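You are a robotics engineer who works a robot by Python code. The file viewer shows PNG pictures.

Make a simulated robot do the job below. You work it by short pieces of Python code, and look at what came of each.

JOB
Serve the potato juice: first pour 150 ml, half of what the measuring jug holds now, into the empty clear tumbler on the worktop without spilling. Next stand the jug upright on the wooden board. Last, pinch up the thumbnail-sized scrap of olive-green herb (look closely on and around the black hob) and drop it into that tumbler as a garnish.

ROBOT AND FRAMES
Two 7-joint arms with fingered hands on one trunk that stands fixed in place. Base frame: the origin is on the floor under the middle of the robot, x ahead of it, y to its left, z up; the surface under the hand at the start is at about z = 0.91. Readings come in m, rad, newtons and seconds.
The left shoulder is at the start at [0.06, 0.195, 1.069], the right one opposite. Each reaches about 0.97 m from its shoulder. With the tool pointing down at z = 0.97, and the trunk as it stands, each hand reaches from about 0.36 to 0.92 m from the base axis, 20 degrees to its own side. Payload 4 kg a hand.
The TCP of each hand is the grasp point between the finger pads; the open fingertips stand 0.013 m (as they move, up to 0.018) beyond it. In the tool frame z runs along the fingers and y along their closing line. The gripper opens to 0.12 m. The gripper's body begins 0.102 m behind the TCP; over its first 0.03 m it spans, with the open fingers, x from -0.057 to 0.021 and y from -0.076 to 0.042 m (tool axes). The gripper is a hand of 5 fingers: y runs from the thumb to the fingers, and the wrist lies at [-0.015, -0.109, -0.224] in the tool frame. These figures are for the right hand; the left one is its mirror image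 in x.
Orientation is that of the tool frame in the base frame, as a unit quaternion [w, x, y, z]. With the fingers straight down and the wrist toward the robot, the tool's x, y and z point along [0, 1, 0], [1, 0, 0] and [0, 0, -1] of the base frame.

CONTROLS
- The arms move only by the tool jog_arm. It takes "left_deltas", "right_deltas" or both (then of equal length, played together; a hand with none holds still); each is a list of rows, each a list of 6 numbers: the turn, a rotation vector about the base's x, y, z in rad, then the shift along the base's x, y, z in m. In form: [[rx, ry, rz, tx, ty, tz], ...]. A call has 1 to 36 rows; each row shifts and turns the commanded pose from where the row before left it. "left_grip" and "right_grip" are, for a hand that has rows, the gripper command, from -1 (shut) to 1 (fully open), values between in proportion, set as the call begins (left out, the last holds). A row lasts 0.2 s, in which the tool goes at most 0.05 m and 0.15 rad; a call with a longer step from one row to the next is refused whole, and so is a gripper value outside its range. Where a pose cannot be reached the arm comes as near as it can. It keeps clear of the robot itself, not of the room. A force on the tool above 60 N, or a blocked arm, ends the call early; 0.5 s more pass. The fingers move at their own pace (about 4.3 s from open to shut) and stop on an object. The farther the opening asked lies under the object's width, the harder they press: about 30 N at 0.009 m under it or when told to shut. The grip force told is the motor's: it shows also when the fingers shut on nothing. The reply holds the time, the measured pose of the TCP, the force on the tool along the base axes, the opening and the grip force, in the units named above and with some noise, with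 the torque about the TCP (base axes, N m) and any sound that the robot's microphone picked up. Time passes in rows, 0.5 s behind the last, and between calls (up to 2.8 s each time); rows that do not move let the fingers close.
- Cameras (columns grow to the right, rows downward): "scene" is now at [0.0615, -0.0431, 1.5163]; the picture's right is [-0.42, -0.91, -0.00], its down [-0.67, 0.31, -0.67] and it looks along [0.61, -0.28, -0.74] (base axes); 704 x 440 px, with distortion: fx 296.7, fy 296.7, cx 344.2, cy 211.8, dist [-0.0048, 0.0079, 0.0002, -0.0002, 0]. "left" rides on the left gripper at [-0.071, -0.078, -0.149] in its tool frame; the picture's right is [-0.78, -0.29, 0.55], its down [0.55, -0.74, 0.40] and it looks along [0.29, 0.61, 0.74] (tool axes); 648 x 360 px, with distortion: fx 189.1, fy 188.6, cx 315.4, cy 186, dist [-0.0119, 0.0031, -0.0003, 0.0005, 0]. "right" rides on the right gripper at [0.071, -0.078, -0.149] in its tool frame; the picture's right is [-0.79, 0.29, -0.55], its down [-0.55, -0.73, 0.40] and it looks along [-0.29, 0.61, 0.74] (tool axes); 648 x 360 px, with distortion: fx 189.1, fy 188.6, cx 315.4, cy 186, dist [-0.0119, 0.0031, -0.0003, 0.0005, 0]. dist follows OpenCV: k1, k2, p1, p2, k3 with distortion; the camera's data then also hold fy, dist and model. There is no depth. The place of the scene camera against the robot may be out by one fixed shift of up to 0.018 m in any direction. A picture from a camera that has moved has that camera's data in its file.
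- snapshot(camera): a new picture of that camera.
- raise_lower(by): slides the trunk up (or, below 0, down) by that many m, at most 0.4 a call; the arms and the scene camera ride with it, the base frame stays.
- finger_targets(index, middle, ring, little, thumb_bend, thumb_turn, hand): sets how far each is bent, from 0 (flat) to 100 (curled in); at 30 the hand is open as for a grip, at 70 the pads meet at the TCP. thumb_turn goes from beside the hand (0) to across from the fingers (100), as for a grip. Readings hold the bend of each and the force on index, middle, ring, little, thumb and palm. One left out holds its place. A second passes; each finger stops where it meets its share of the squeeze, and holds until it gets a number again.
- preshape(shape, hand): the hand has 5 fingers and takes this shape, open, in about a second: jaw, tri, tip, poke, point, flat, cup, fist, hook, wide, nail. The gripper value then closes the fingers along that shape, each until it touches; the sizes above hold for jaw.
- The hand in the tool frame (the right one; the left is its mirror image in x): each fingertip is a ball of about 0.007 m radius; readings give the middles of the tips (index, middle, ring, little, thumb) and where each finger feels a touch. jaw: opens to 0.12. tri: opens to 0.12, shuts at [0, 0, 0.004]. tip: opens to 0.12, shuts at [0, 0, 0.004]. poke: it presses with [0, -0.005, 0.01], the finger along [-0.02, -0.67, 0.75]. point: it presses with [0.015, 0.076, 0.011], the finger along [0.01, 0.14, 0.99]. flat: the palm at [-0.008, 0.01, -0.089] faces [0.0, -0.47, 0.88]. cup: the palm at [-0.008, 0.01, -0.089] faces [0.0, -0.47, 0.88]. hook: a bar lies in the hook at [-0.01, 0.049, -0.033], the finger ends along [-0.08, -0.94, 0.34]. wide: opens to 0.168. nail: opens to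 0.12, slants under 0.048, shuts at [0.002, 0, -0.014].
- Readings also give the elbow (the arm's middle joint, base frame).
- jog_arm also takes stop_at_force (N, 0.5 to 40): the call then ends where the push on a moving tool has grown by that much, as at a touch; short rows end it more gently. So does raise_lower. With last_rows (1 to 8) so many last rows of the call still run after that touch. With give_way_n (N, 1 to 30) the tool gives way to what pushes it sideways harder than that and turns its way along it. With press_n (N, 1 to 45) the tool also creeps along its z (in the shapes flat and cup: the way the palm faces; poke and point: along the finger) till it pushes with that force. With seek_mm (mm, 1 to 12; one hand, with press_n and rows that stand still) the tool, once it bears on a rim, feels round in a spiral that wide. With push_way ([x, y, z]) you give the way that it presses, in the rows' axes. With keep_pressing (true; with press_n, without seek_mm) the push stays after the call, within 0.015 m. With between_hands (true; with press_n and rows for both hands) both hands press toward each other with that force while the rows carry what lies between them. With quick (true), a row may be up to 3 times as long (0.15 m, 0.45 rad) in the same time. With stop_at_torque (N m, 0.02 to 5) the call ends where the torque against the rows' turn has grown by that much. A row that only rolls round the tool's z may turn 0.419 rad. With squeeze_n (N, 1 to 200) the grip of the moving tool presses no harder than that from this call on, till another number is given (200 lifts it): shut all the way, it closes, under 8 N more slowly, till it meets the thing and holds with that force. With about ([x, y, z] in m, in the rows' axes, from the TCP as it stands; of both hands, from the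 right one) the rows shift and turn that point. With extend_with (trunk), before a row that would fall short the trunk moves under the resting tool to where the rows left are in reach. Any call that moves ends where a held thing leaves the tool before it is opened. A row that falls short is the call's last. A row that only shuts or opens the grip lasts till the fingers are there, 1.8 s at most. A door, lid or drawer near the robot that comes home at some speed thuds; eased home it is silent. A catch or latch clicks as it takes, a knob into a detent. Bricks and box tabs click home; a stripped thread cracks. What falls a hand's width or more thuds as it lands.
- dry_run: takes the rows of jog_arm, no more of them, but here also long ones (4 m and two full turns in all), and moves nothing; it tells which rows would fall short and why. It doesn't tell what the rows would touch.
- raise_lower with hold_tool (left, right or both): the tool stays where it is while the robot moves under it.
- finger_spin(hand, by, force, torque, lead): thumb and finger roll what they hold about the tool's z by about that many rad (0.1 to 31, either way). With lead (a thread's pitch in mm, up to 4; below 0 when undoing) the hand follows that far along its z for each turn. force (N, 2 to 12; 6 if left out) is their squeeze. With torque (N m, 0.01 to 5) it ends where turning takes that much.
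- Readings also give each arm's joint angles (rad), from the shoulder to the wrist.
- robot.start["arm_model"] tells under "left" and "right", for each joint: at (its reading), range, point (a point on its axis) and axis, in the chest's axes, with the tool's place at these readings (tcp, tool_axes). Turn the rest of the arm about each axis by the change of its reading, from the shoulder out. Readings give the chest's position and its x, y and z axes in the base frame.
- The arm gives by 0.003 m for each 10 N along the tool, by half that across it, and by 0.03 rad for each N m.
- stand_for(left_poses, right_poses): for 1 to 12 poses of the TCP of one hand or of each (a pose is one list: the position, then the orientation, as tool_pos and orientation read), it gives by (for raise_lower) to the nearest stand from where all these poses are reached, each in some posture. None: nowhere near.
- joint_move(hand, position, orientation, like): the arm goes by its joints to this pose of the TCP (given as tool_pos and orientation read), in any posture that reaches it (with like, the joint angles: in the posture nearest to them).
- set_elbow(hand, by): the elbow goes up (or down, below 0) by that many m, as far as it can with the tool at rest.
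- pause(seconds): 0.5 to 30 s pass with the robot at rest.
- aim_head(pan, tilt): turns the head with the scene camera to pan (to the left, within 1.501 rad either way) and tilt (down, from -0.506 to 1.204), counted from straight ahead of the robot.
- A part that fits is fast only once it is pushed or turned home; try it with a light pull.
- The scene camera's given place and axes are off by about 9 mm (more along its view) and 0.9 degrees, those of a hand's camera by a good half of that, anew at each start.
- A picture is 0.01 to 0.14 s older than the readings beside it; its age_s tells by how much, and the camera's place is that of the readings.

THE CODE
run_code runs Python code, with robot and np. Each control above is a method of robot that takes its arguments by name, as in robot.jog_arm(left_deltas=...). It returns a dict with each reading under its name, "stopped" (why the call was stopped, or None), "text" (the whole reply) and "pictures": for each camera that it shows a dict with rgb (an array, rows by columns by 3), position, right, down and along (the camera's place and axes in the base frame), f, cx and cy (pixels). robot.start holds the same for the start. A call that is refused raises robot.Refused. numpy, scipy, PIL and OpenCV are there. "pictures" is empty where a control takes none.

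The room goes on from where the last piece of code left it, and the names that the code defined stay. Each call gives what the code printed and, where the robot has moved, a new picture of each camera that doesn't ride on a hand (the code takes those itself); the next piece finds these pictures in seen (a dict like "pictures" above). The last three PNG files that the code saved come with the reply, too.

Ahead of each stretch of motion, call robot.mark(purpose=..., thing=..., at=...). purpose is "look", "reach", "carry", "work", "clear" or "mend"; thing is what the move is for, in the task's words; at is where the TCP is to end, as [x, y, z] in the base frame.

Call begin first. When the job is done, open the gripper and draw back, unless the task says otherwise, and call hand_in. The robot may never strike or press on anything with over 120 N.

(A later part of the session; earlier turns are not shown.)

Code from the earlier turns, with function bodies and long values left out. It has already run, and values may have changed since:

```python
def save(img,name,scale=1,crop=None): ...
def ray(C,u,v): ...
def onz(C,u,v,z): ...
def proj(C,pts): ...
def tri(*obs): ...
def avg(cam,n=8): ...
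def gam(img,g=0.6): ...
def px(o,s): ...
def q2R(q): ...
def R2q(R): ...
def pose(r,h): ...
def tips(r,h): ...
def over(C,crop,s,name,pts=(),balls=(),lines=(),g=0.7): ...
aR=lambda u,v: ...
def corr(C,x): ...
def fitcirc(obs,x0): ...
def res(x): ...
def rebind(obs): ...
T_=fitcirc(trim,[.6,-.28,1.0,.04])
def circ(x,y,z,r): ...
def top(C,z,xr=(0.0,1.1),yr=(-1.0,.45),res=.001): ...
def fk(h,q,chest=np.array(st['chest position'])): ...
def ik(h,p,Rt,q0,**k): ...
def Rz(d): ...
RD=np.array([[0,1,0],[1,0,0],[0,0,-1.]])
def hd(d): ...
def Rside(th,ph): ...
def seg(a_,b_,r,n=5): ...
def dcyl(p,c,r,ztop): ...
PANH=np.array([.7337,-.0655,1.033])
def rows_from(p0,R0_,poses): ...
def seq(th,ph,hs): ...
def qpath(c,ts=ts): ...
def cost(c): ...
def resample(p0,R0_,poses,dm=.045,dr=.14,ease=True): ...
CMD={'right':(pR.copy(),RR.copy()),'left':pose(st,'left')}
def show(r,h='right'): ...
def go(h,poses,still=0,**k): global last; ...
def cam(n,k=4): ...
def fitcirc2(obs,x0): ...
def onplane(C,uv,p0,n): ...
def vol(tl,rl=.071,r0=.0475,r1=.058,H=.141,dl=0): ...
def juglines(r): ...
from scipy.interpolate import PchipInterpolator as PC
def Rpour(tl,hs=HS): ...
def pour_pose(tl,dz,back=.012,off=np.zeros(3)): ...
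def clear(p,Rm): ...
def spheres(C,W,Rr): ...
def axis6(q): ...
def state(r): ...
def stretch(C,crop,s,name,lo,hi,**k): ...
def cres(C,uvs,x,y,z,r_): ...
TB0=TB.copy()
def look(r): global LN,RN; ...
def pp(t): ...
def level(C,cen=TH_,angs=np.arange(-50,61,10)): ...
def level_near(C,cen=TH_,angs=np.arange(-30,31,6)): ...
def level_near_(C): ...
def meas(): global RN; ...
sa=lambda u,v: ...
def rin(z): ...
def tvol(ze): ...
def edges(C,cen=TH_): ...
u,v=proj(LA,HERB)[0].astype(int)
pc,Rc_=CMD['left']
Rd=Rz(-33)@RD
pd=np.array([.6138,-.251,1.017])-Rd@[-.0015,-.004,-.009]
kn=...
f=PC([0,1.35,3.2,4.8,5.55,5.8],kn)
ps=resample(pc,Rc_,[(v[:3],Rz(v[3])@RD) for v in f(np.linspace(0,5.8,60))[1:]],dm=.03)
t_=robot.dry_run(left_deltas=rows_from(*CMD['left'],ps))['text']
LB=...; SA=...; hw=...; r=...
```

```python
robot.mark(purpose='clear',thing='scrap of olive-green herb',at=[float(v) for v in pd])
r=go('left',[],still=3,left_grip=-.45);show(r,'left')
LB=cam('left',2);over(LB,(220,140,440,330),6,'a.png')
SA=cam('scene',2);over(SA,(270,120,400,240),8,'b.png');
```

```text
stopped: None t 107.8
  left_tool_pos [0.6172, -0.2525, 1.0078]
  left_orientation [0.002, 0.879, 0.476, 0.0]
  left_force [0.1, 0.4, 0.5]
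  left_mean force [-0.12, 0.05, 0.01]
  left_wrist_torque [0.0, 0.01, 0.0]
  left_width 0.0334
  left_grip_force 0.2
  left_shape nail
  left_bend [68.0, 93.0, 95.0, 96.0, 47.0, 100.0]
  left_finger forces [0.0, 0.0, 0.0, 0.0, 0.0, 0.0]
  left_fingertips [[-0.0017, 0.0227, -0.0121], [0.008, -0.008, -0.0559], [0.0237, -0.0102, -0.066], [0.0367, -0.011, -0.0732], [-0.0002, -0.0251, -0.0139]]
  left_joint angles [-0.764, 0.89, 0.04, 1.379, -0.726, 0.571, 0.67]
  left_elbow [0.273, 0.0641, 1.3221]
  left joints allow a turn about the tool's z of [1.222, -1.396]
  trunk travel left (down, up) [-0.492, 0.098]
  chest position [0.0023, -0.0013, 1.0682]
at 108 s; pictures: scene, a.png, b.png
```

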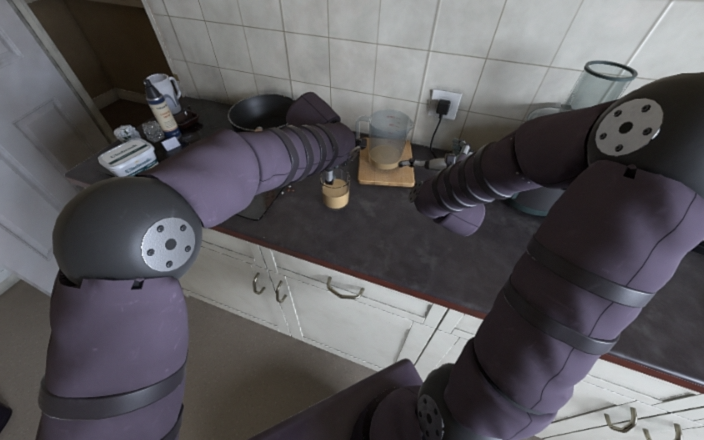

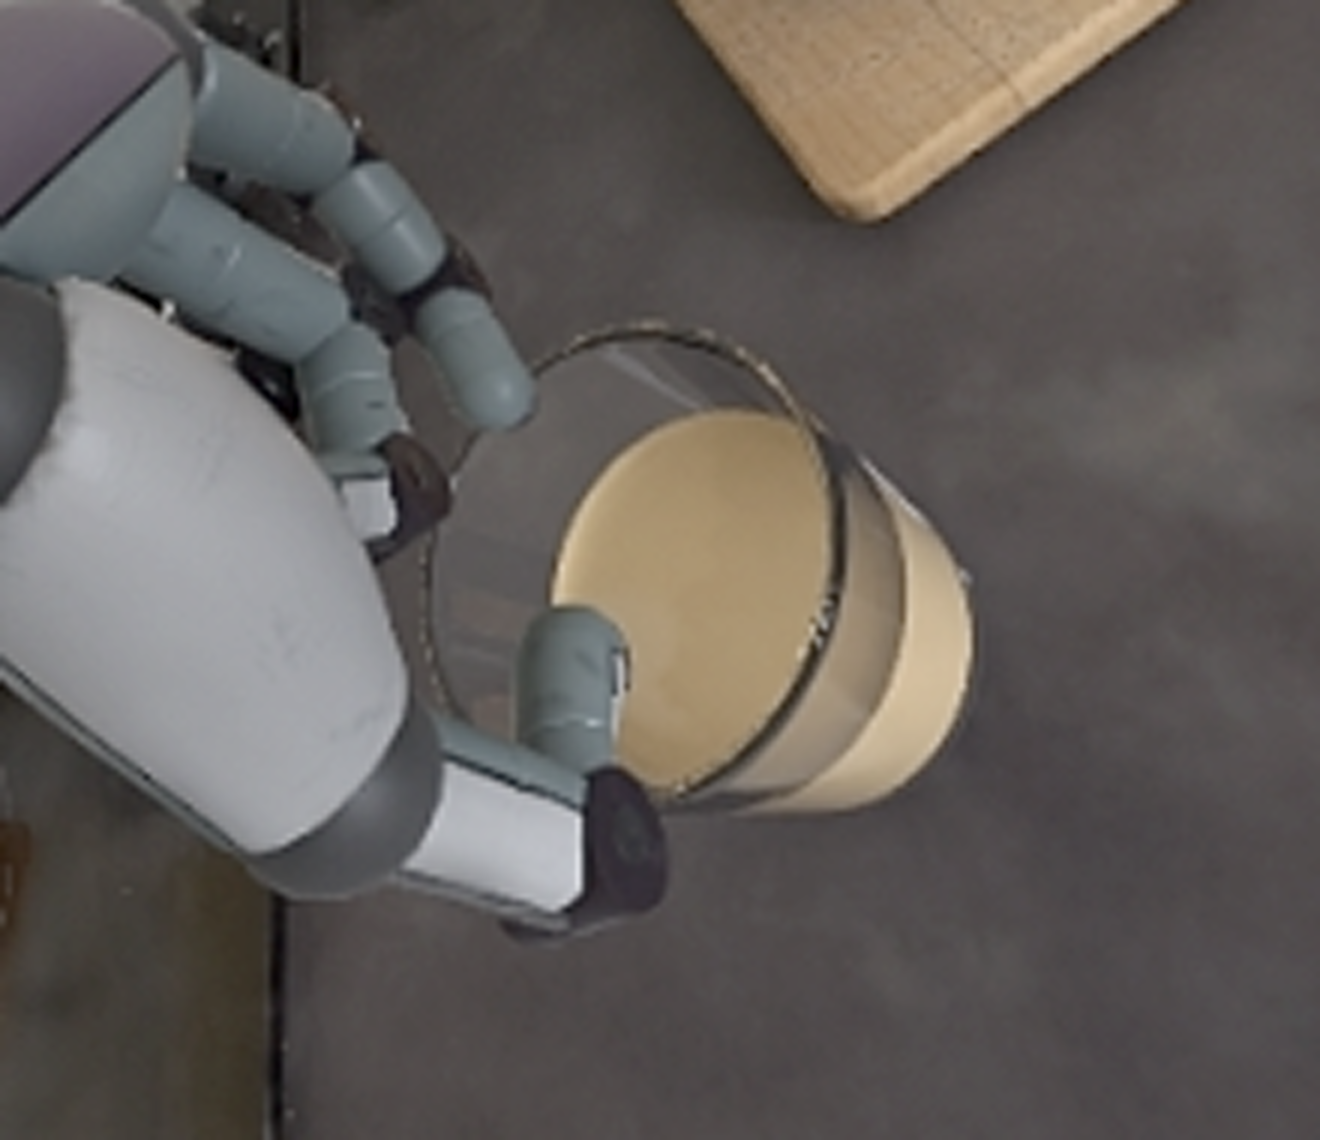

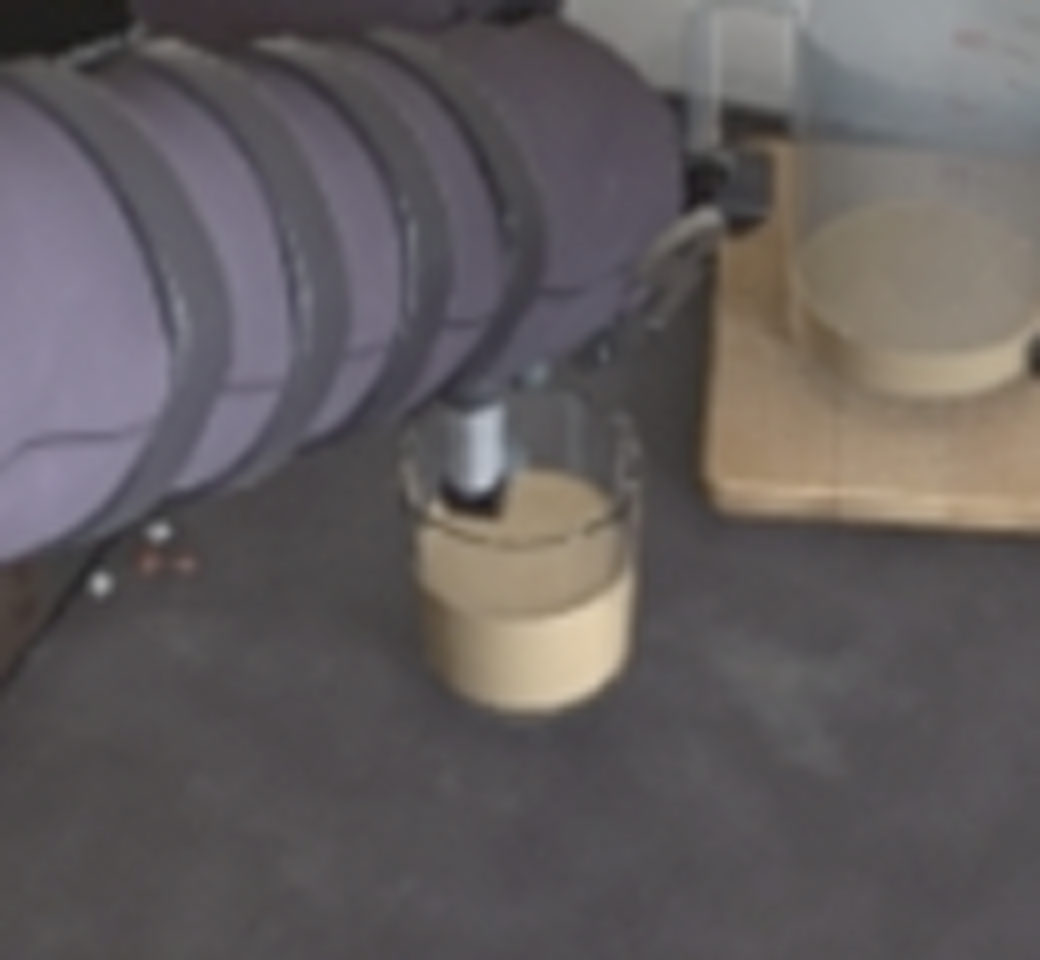

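```python
RB=cam('right',6);print(proj(RB,[TB0,hw]));over(RB,(0,0,648,360),2.4,'a.png')
LB=cam('left',6);over(LB,(0,0,648,360),2.4,'b.png');over(LB,(280,185,390,300),9,'c.png');
```

```text
[[133.9954 733.1696]
 [ 95.4396 762.0389]]
at 108 s; pictures: a.png, b.png, c.png
```

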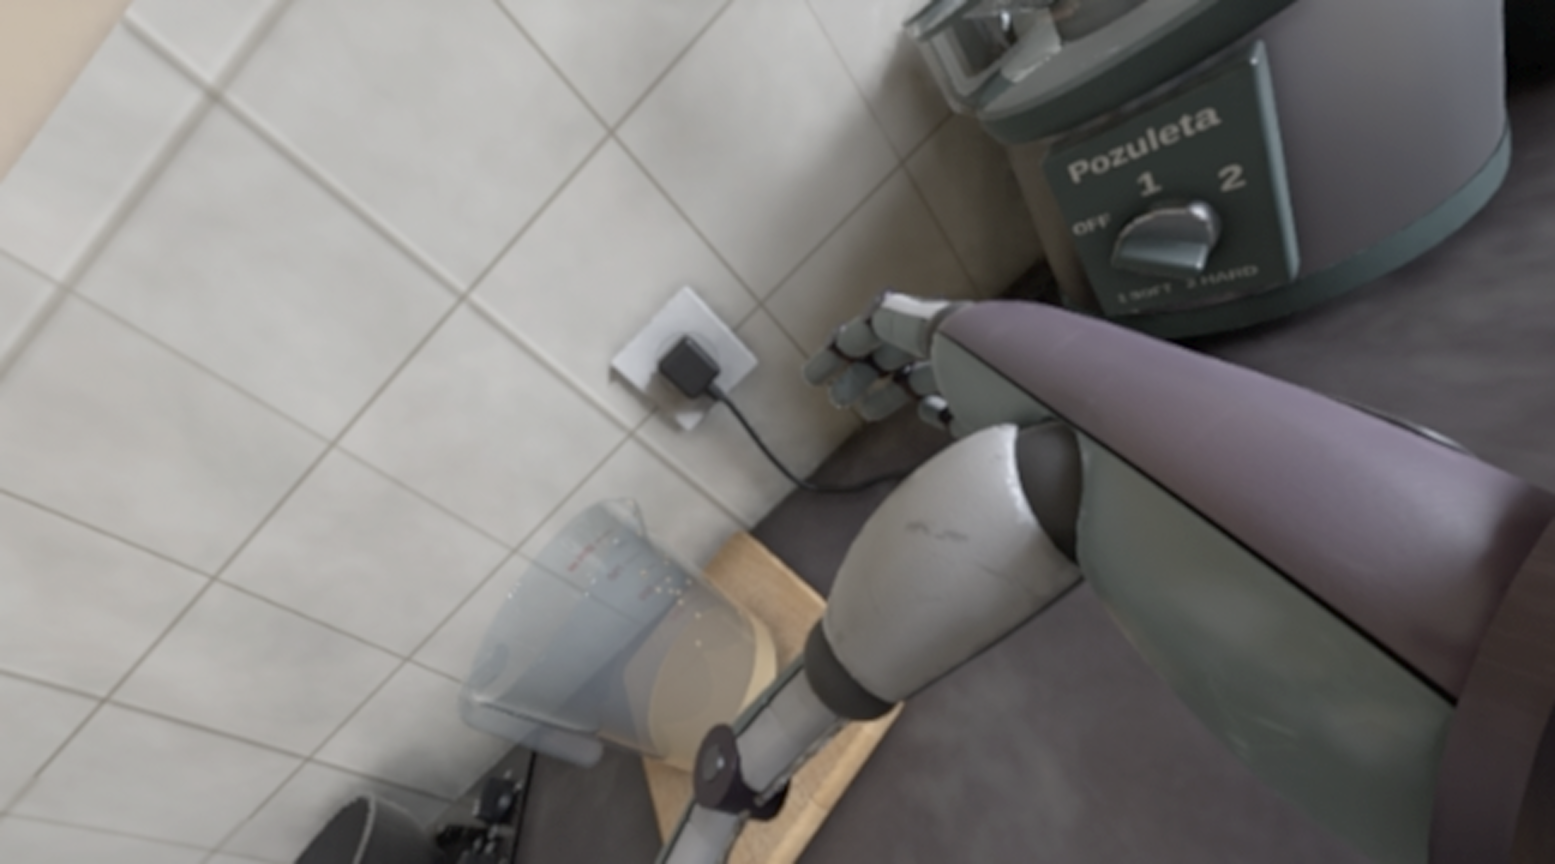

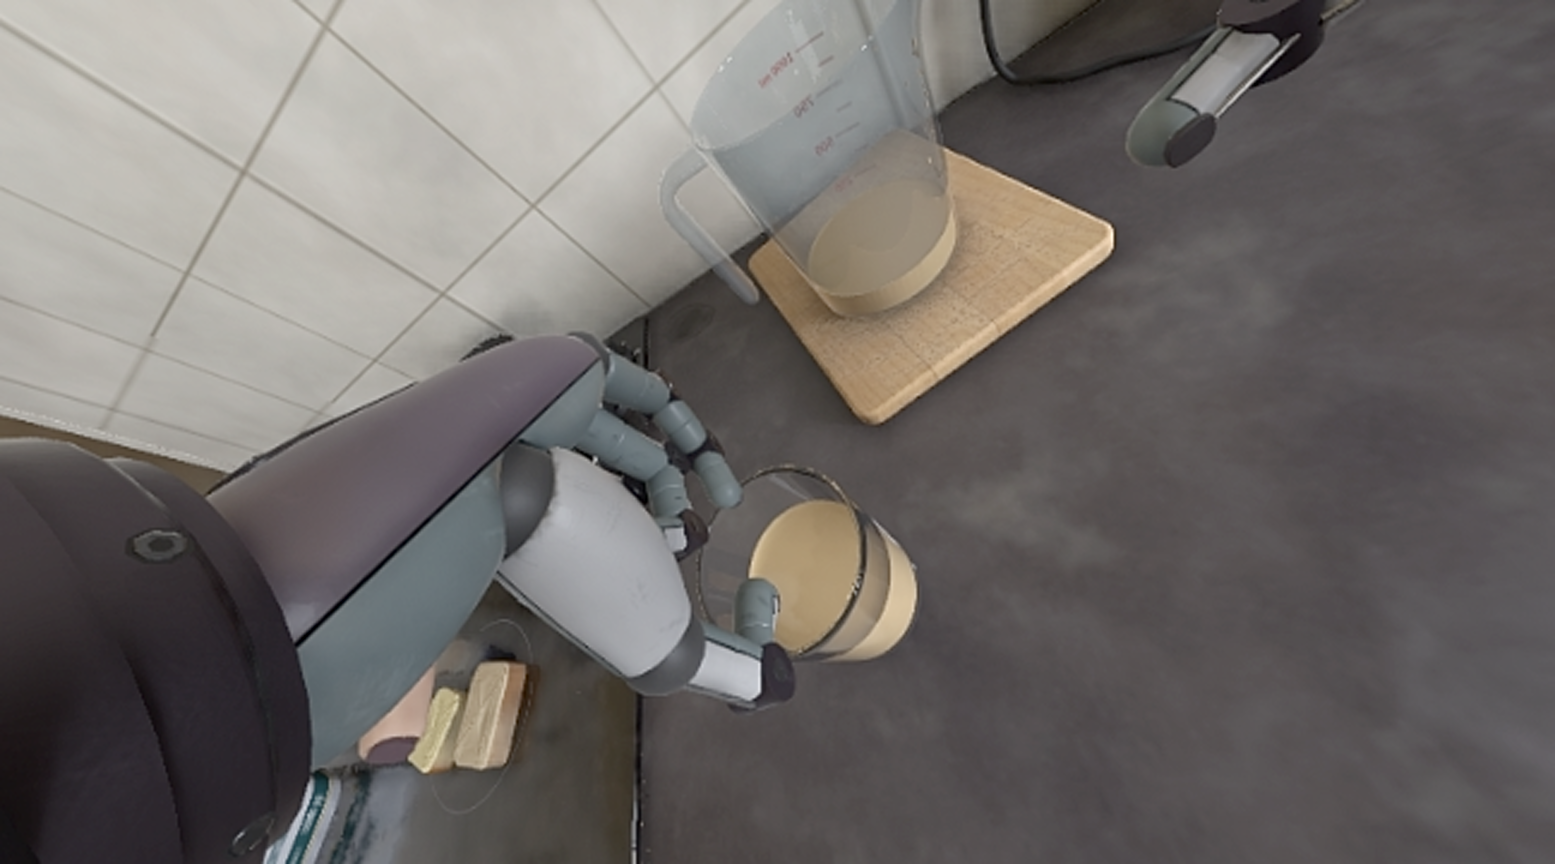

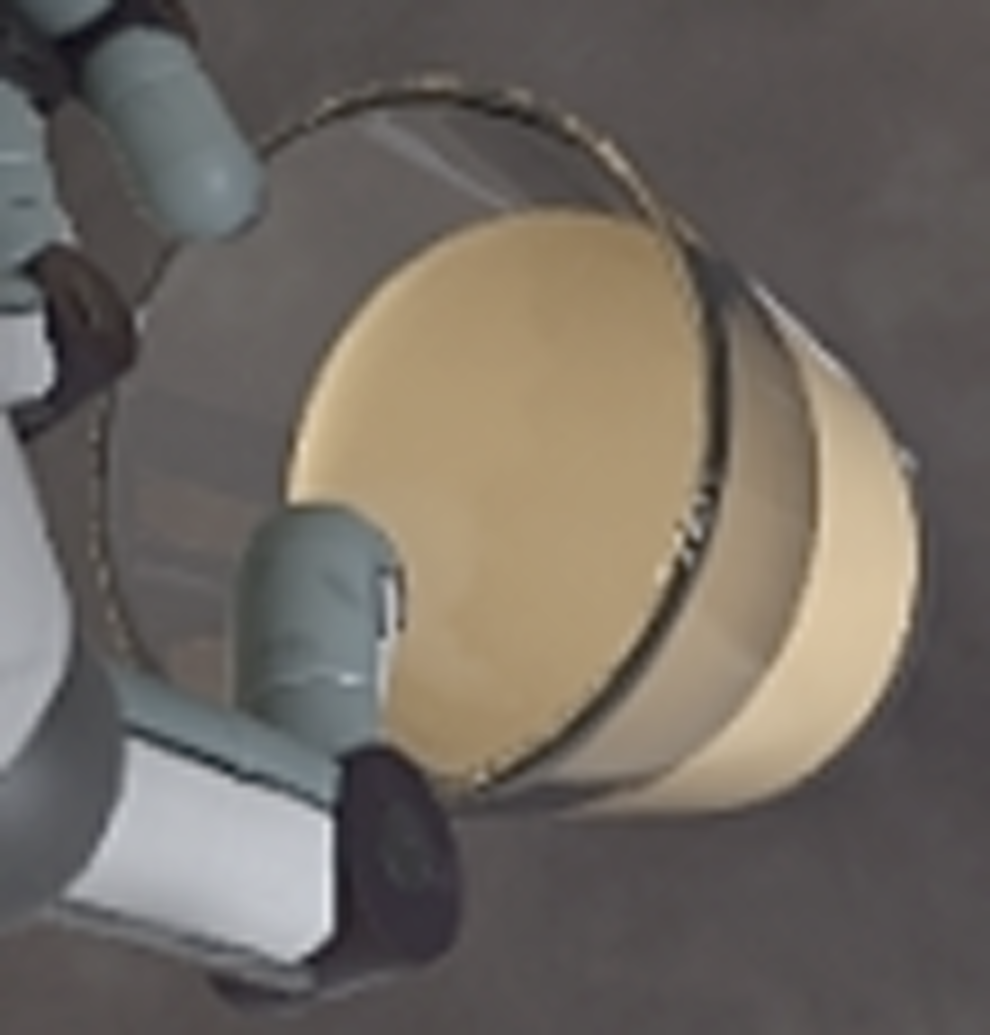

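```python
pc,Rc_=CMD['left'];pe=np.array([.55,-.09,1.19])
robot.mark(purpose='clear',thing='tumbler',at=[float(v) for v in pe])
r=go('left',resample(pc,Rc_,[(pc+[-.005,.012,.055],Rc_),(pe,Rz(-20)@RD)],dm=.036),left_grip=1,still=4);show(r,'left')
LB=cam('left',6);SA=cam('scene',6)
over(LB,(0,0,648,360),2.4,'a.png');over(SA,(230,90,480,260),6,'b.png',lines=[circ(*T_[0])])
uj,vj=proj(LB,[[.704,-.46,.94]])[0].astype(int)
over(SA,(345,100,430,195),10,'c.png',lines=[circ(.702,-.461,.925+.004+.0205,.0495)]);
```

```text
stopped: None t 110.5
  left_tool_pos [0.5473, -0.0899, 1.1903]
  left_orientation [-0.001, 0.819, 0.574, -0.001]
  left_force [-0.5, 0.1, -0.2]
  left_mean force [0.06, 0.21, 0.02]
  left_wrist_torque [0.01, 0.01, 0.0]
  left_width 0.1122
  left_grip_force 0.1
  left_shape nail
  left_bend [30.0, 93.0, 95.0, 96.0, 34.0, 97.0]
  left_finger forces [0.0, 0.1, 0.0, 0.0, 0.0, 0.1]
  left_fingertips [[0.0, 0.068, 0.0055], [0.008, -0.008, -0.0559], [0.0237, -0.0102, -0.066], [0.0367, -0.011, -0.0732], [0.0004, -0.0663, 0.0026]]
  left_joint angles [-0.808, 0.353, 0.005, 1.632, -0.646, 0.885, 0.705]
  left_elbow [0.1682, 0.1997, 1.4083]
  left joints allow a turn about the tool's z of [1.92, -1.745]
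  trunk travel left (down, up) [-0.492, 0.098]
  chest position [0.0021, -0.0022, 1.0688]
at 117 s; pictures: scene, a.png, b.png, c.png
```

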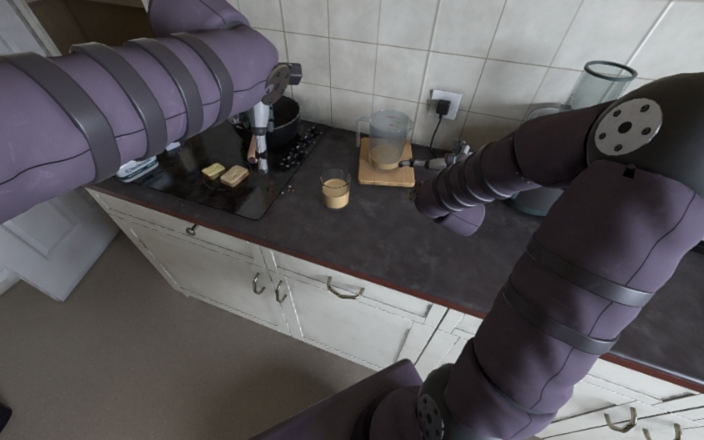

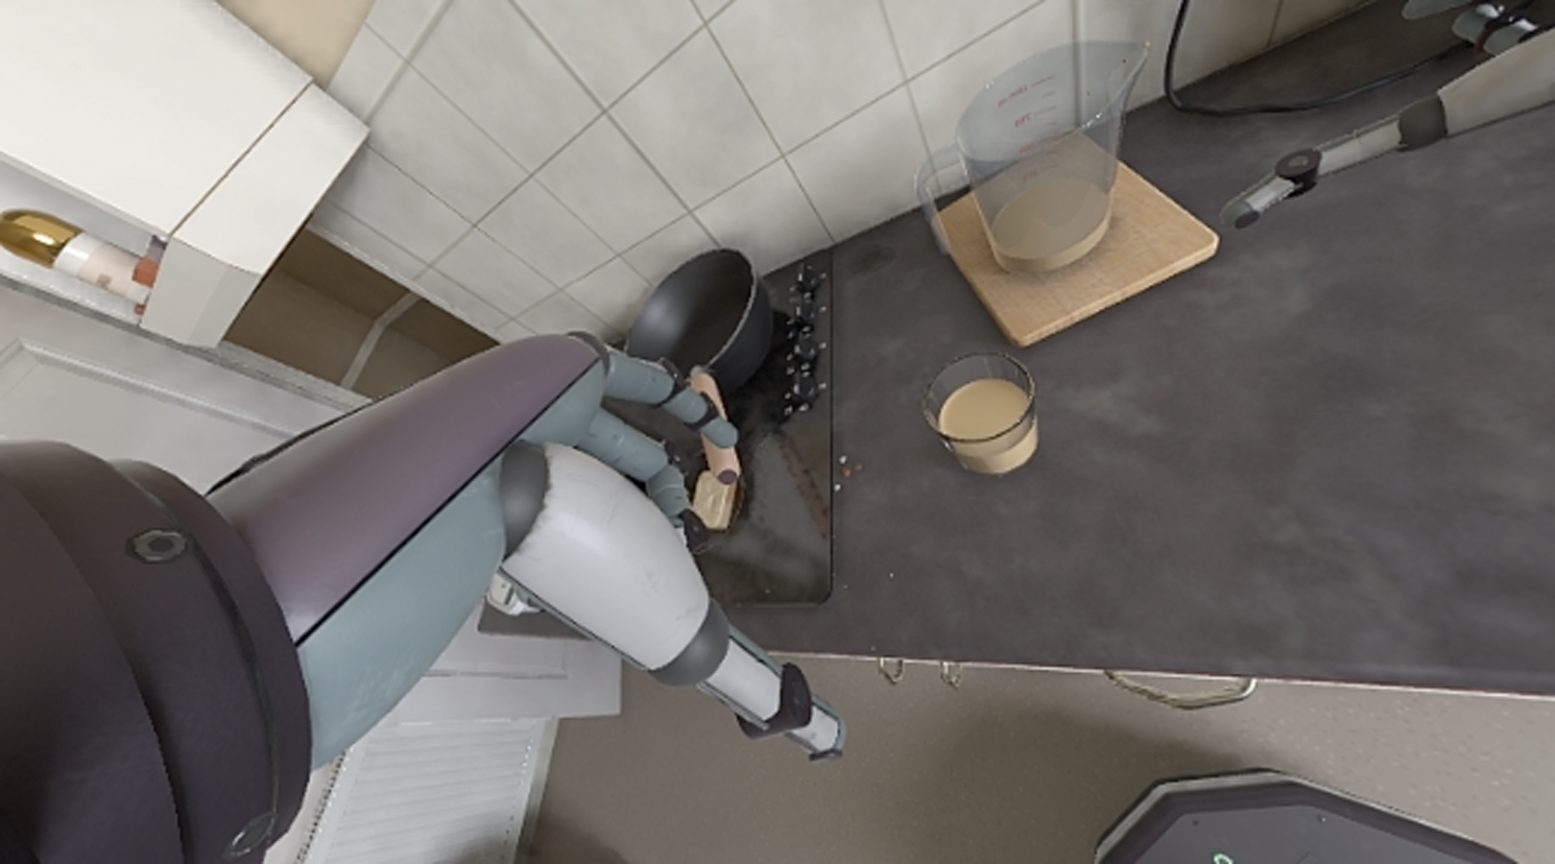

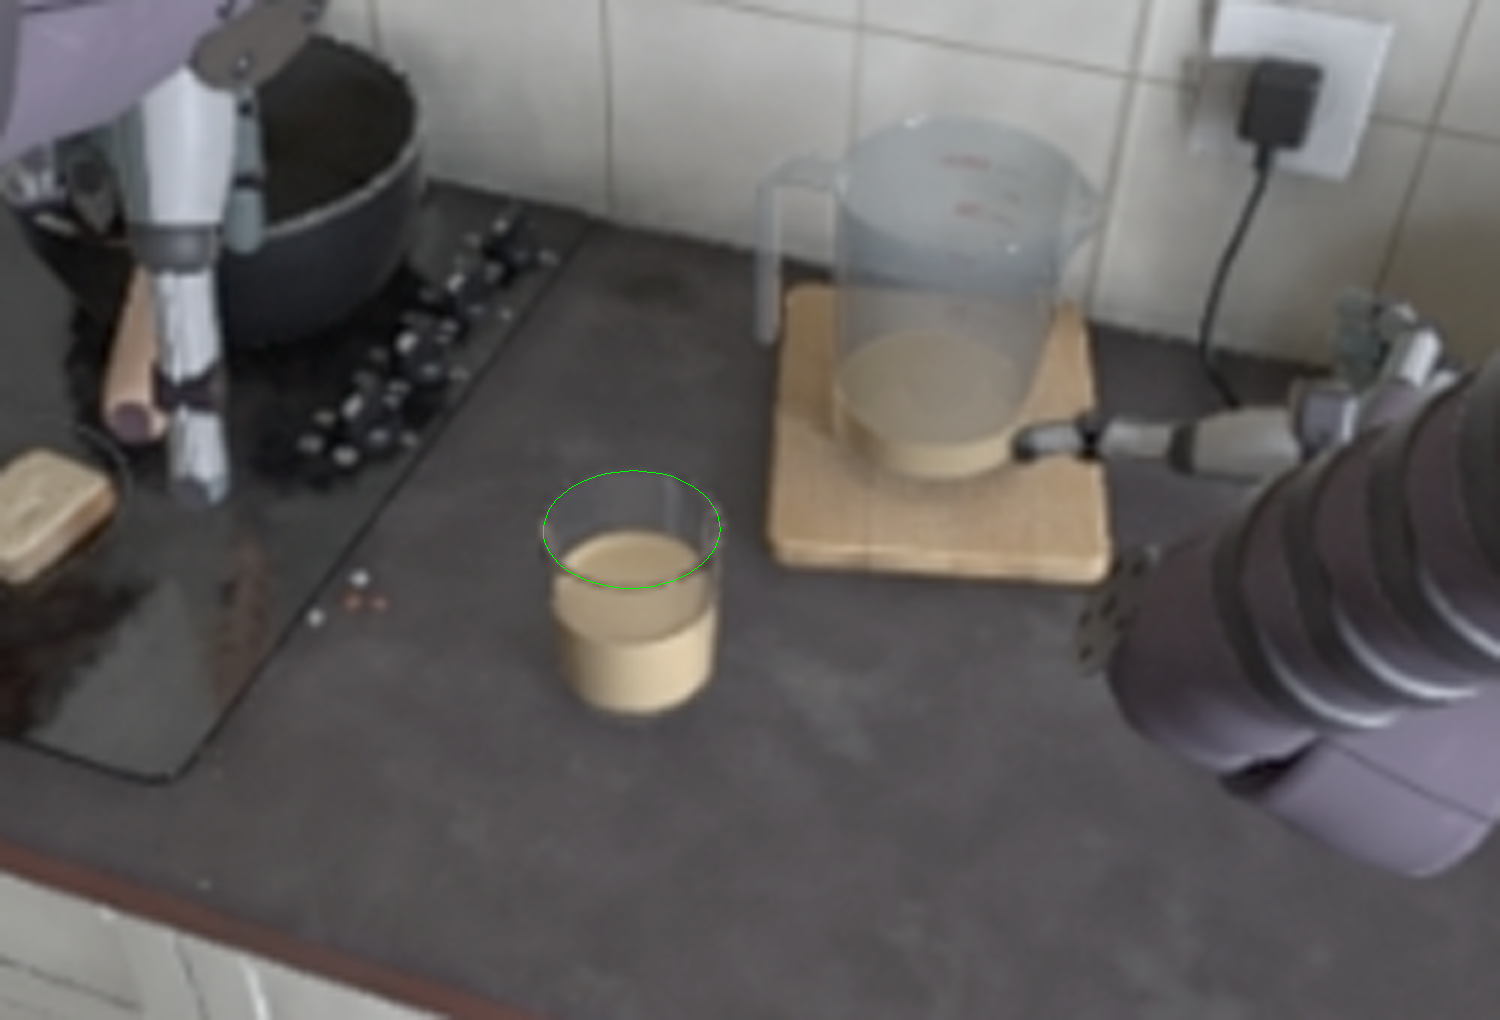

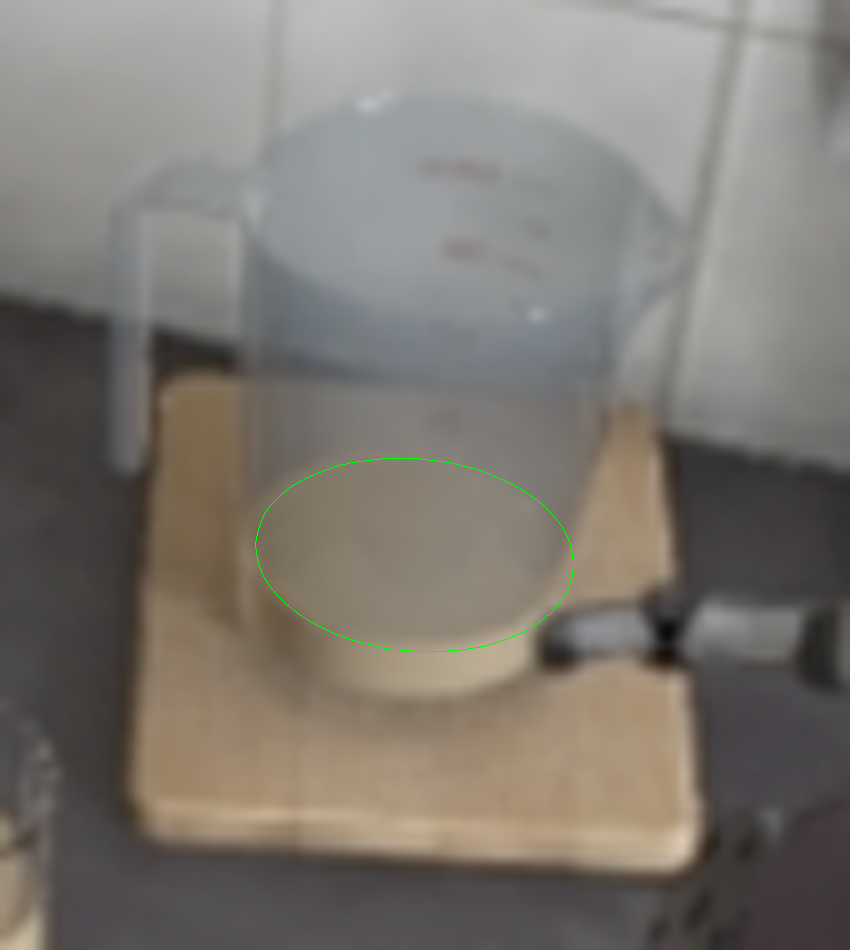

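Request:
hand_in()

```text
Handed in.
```

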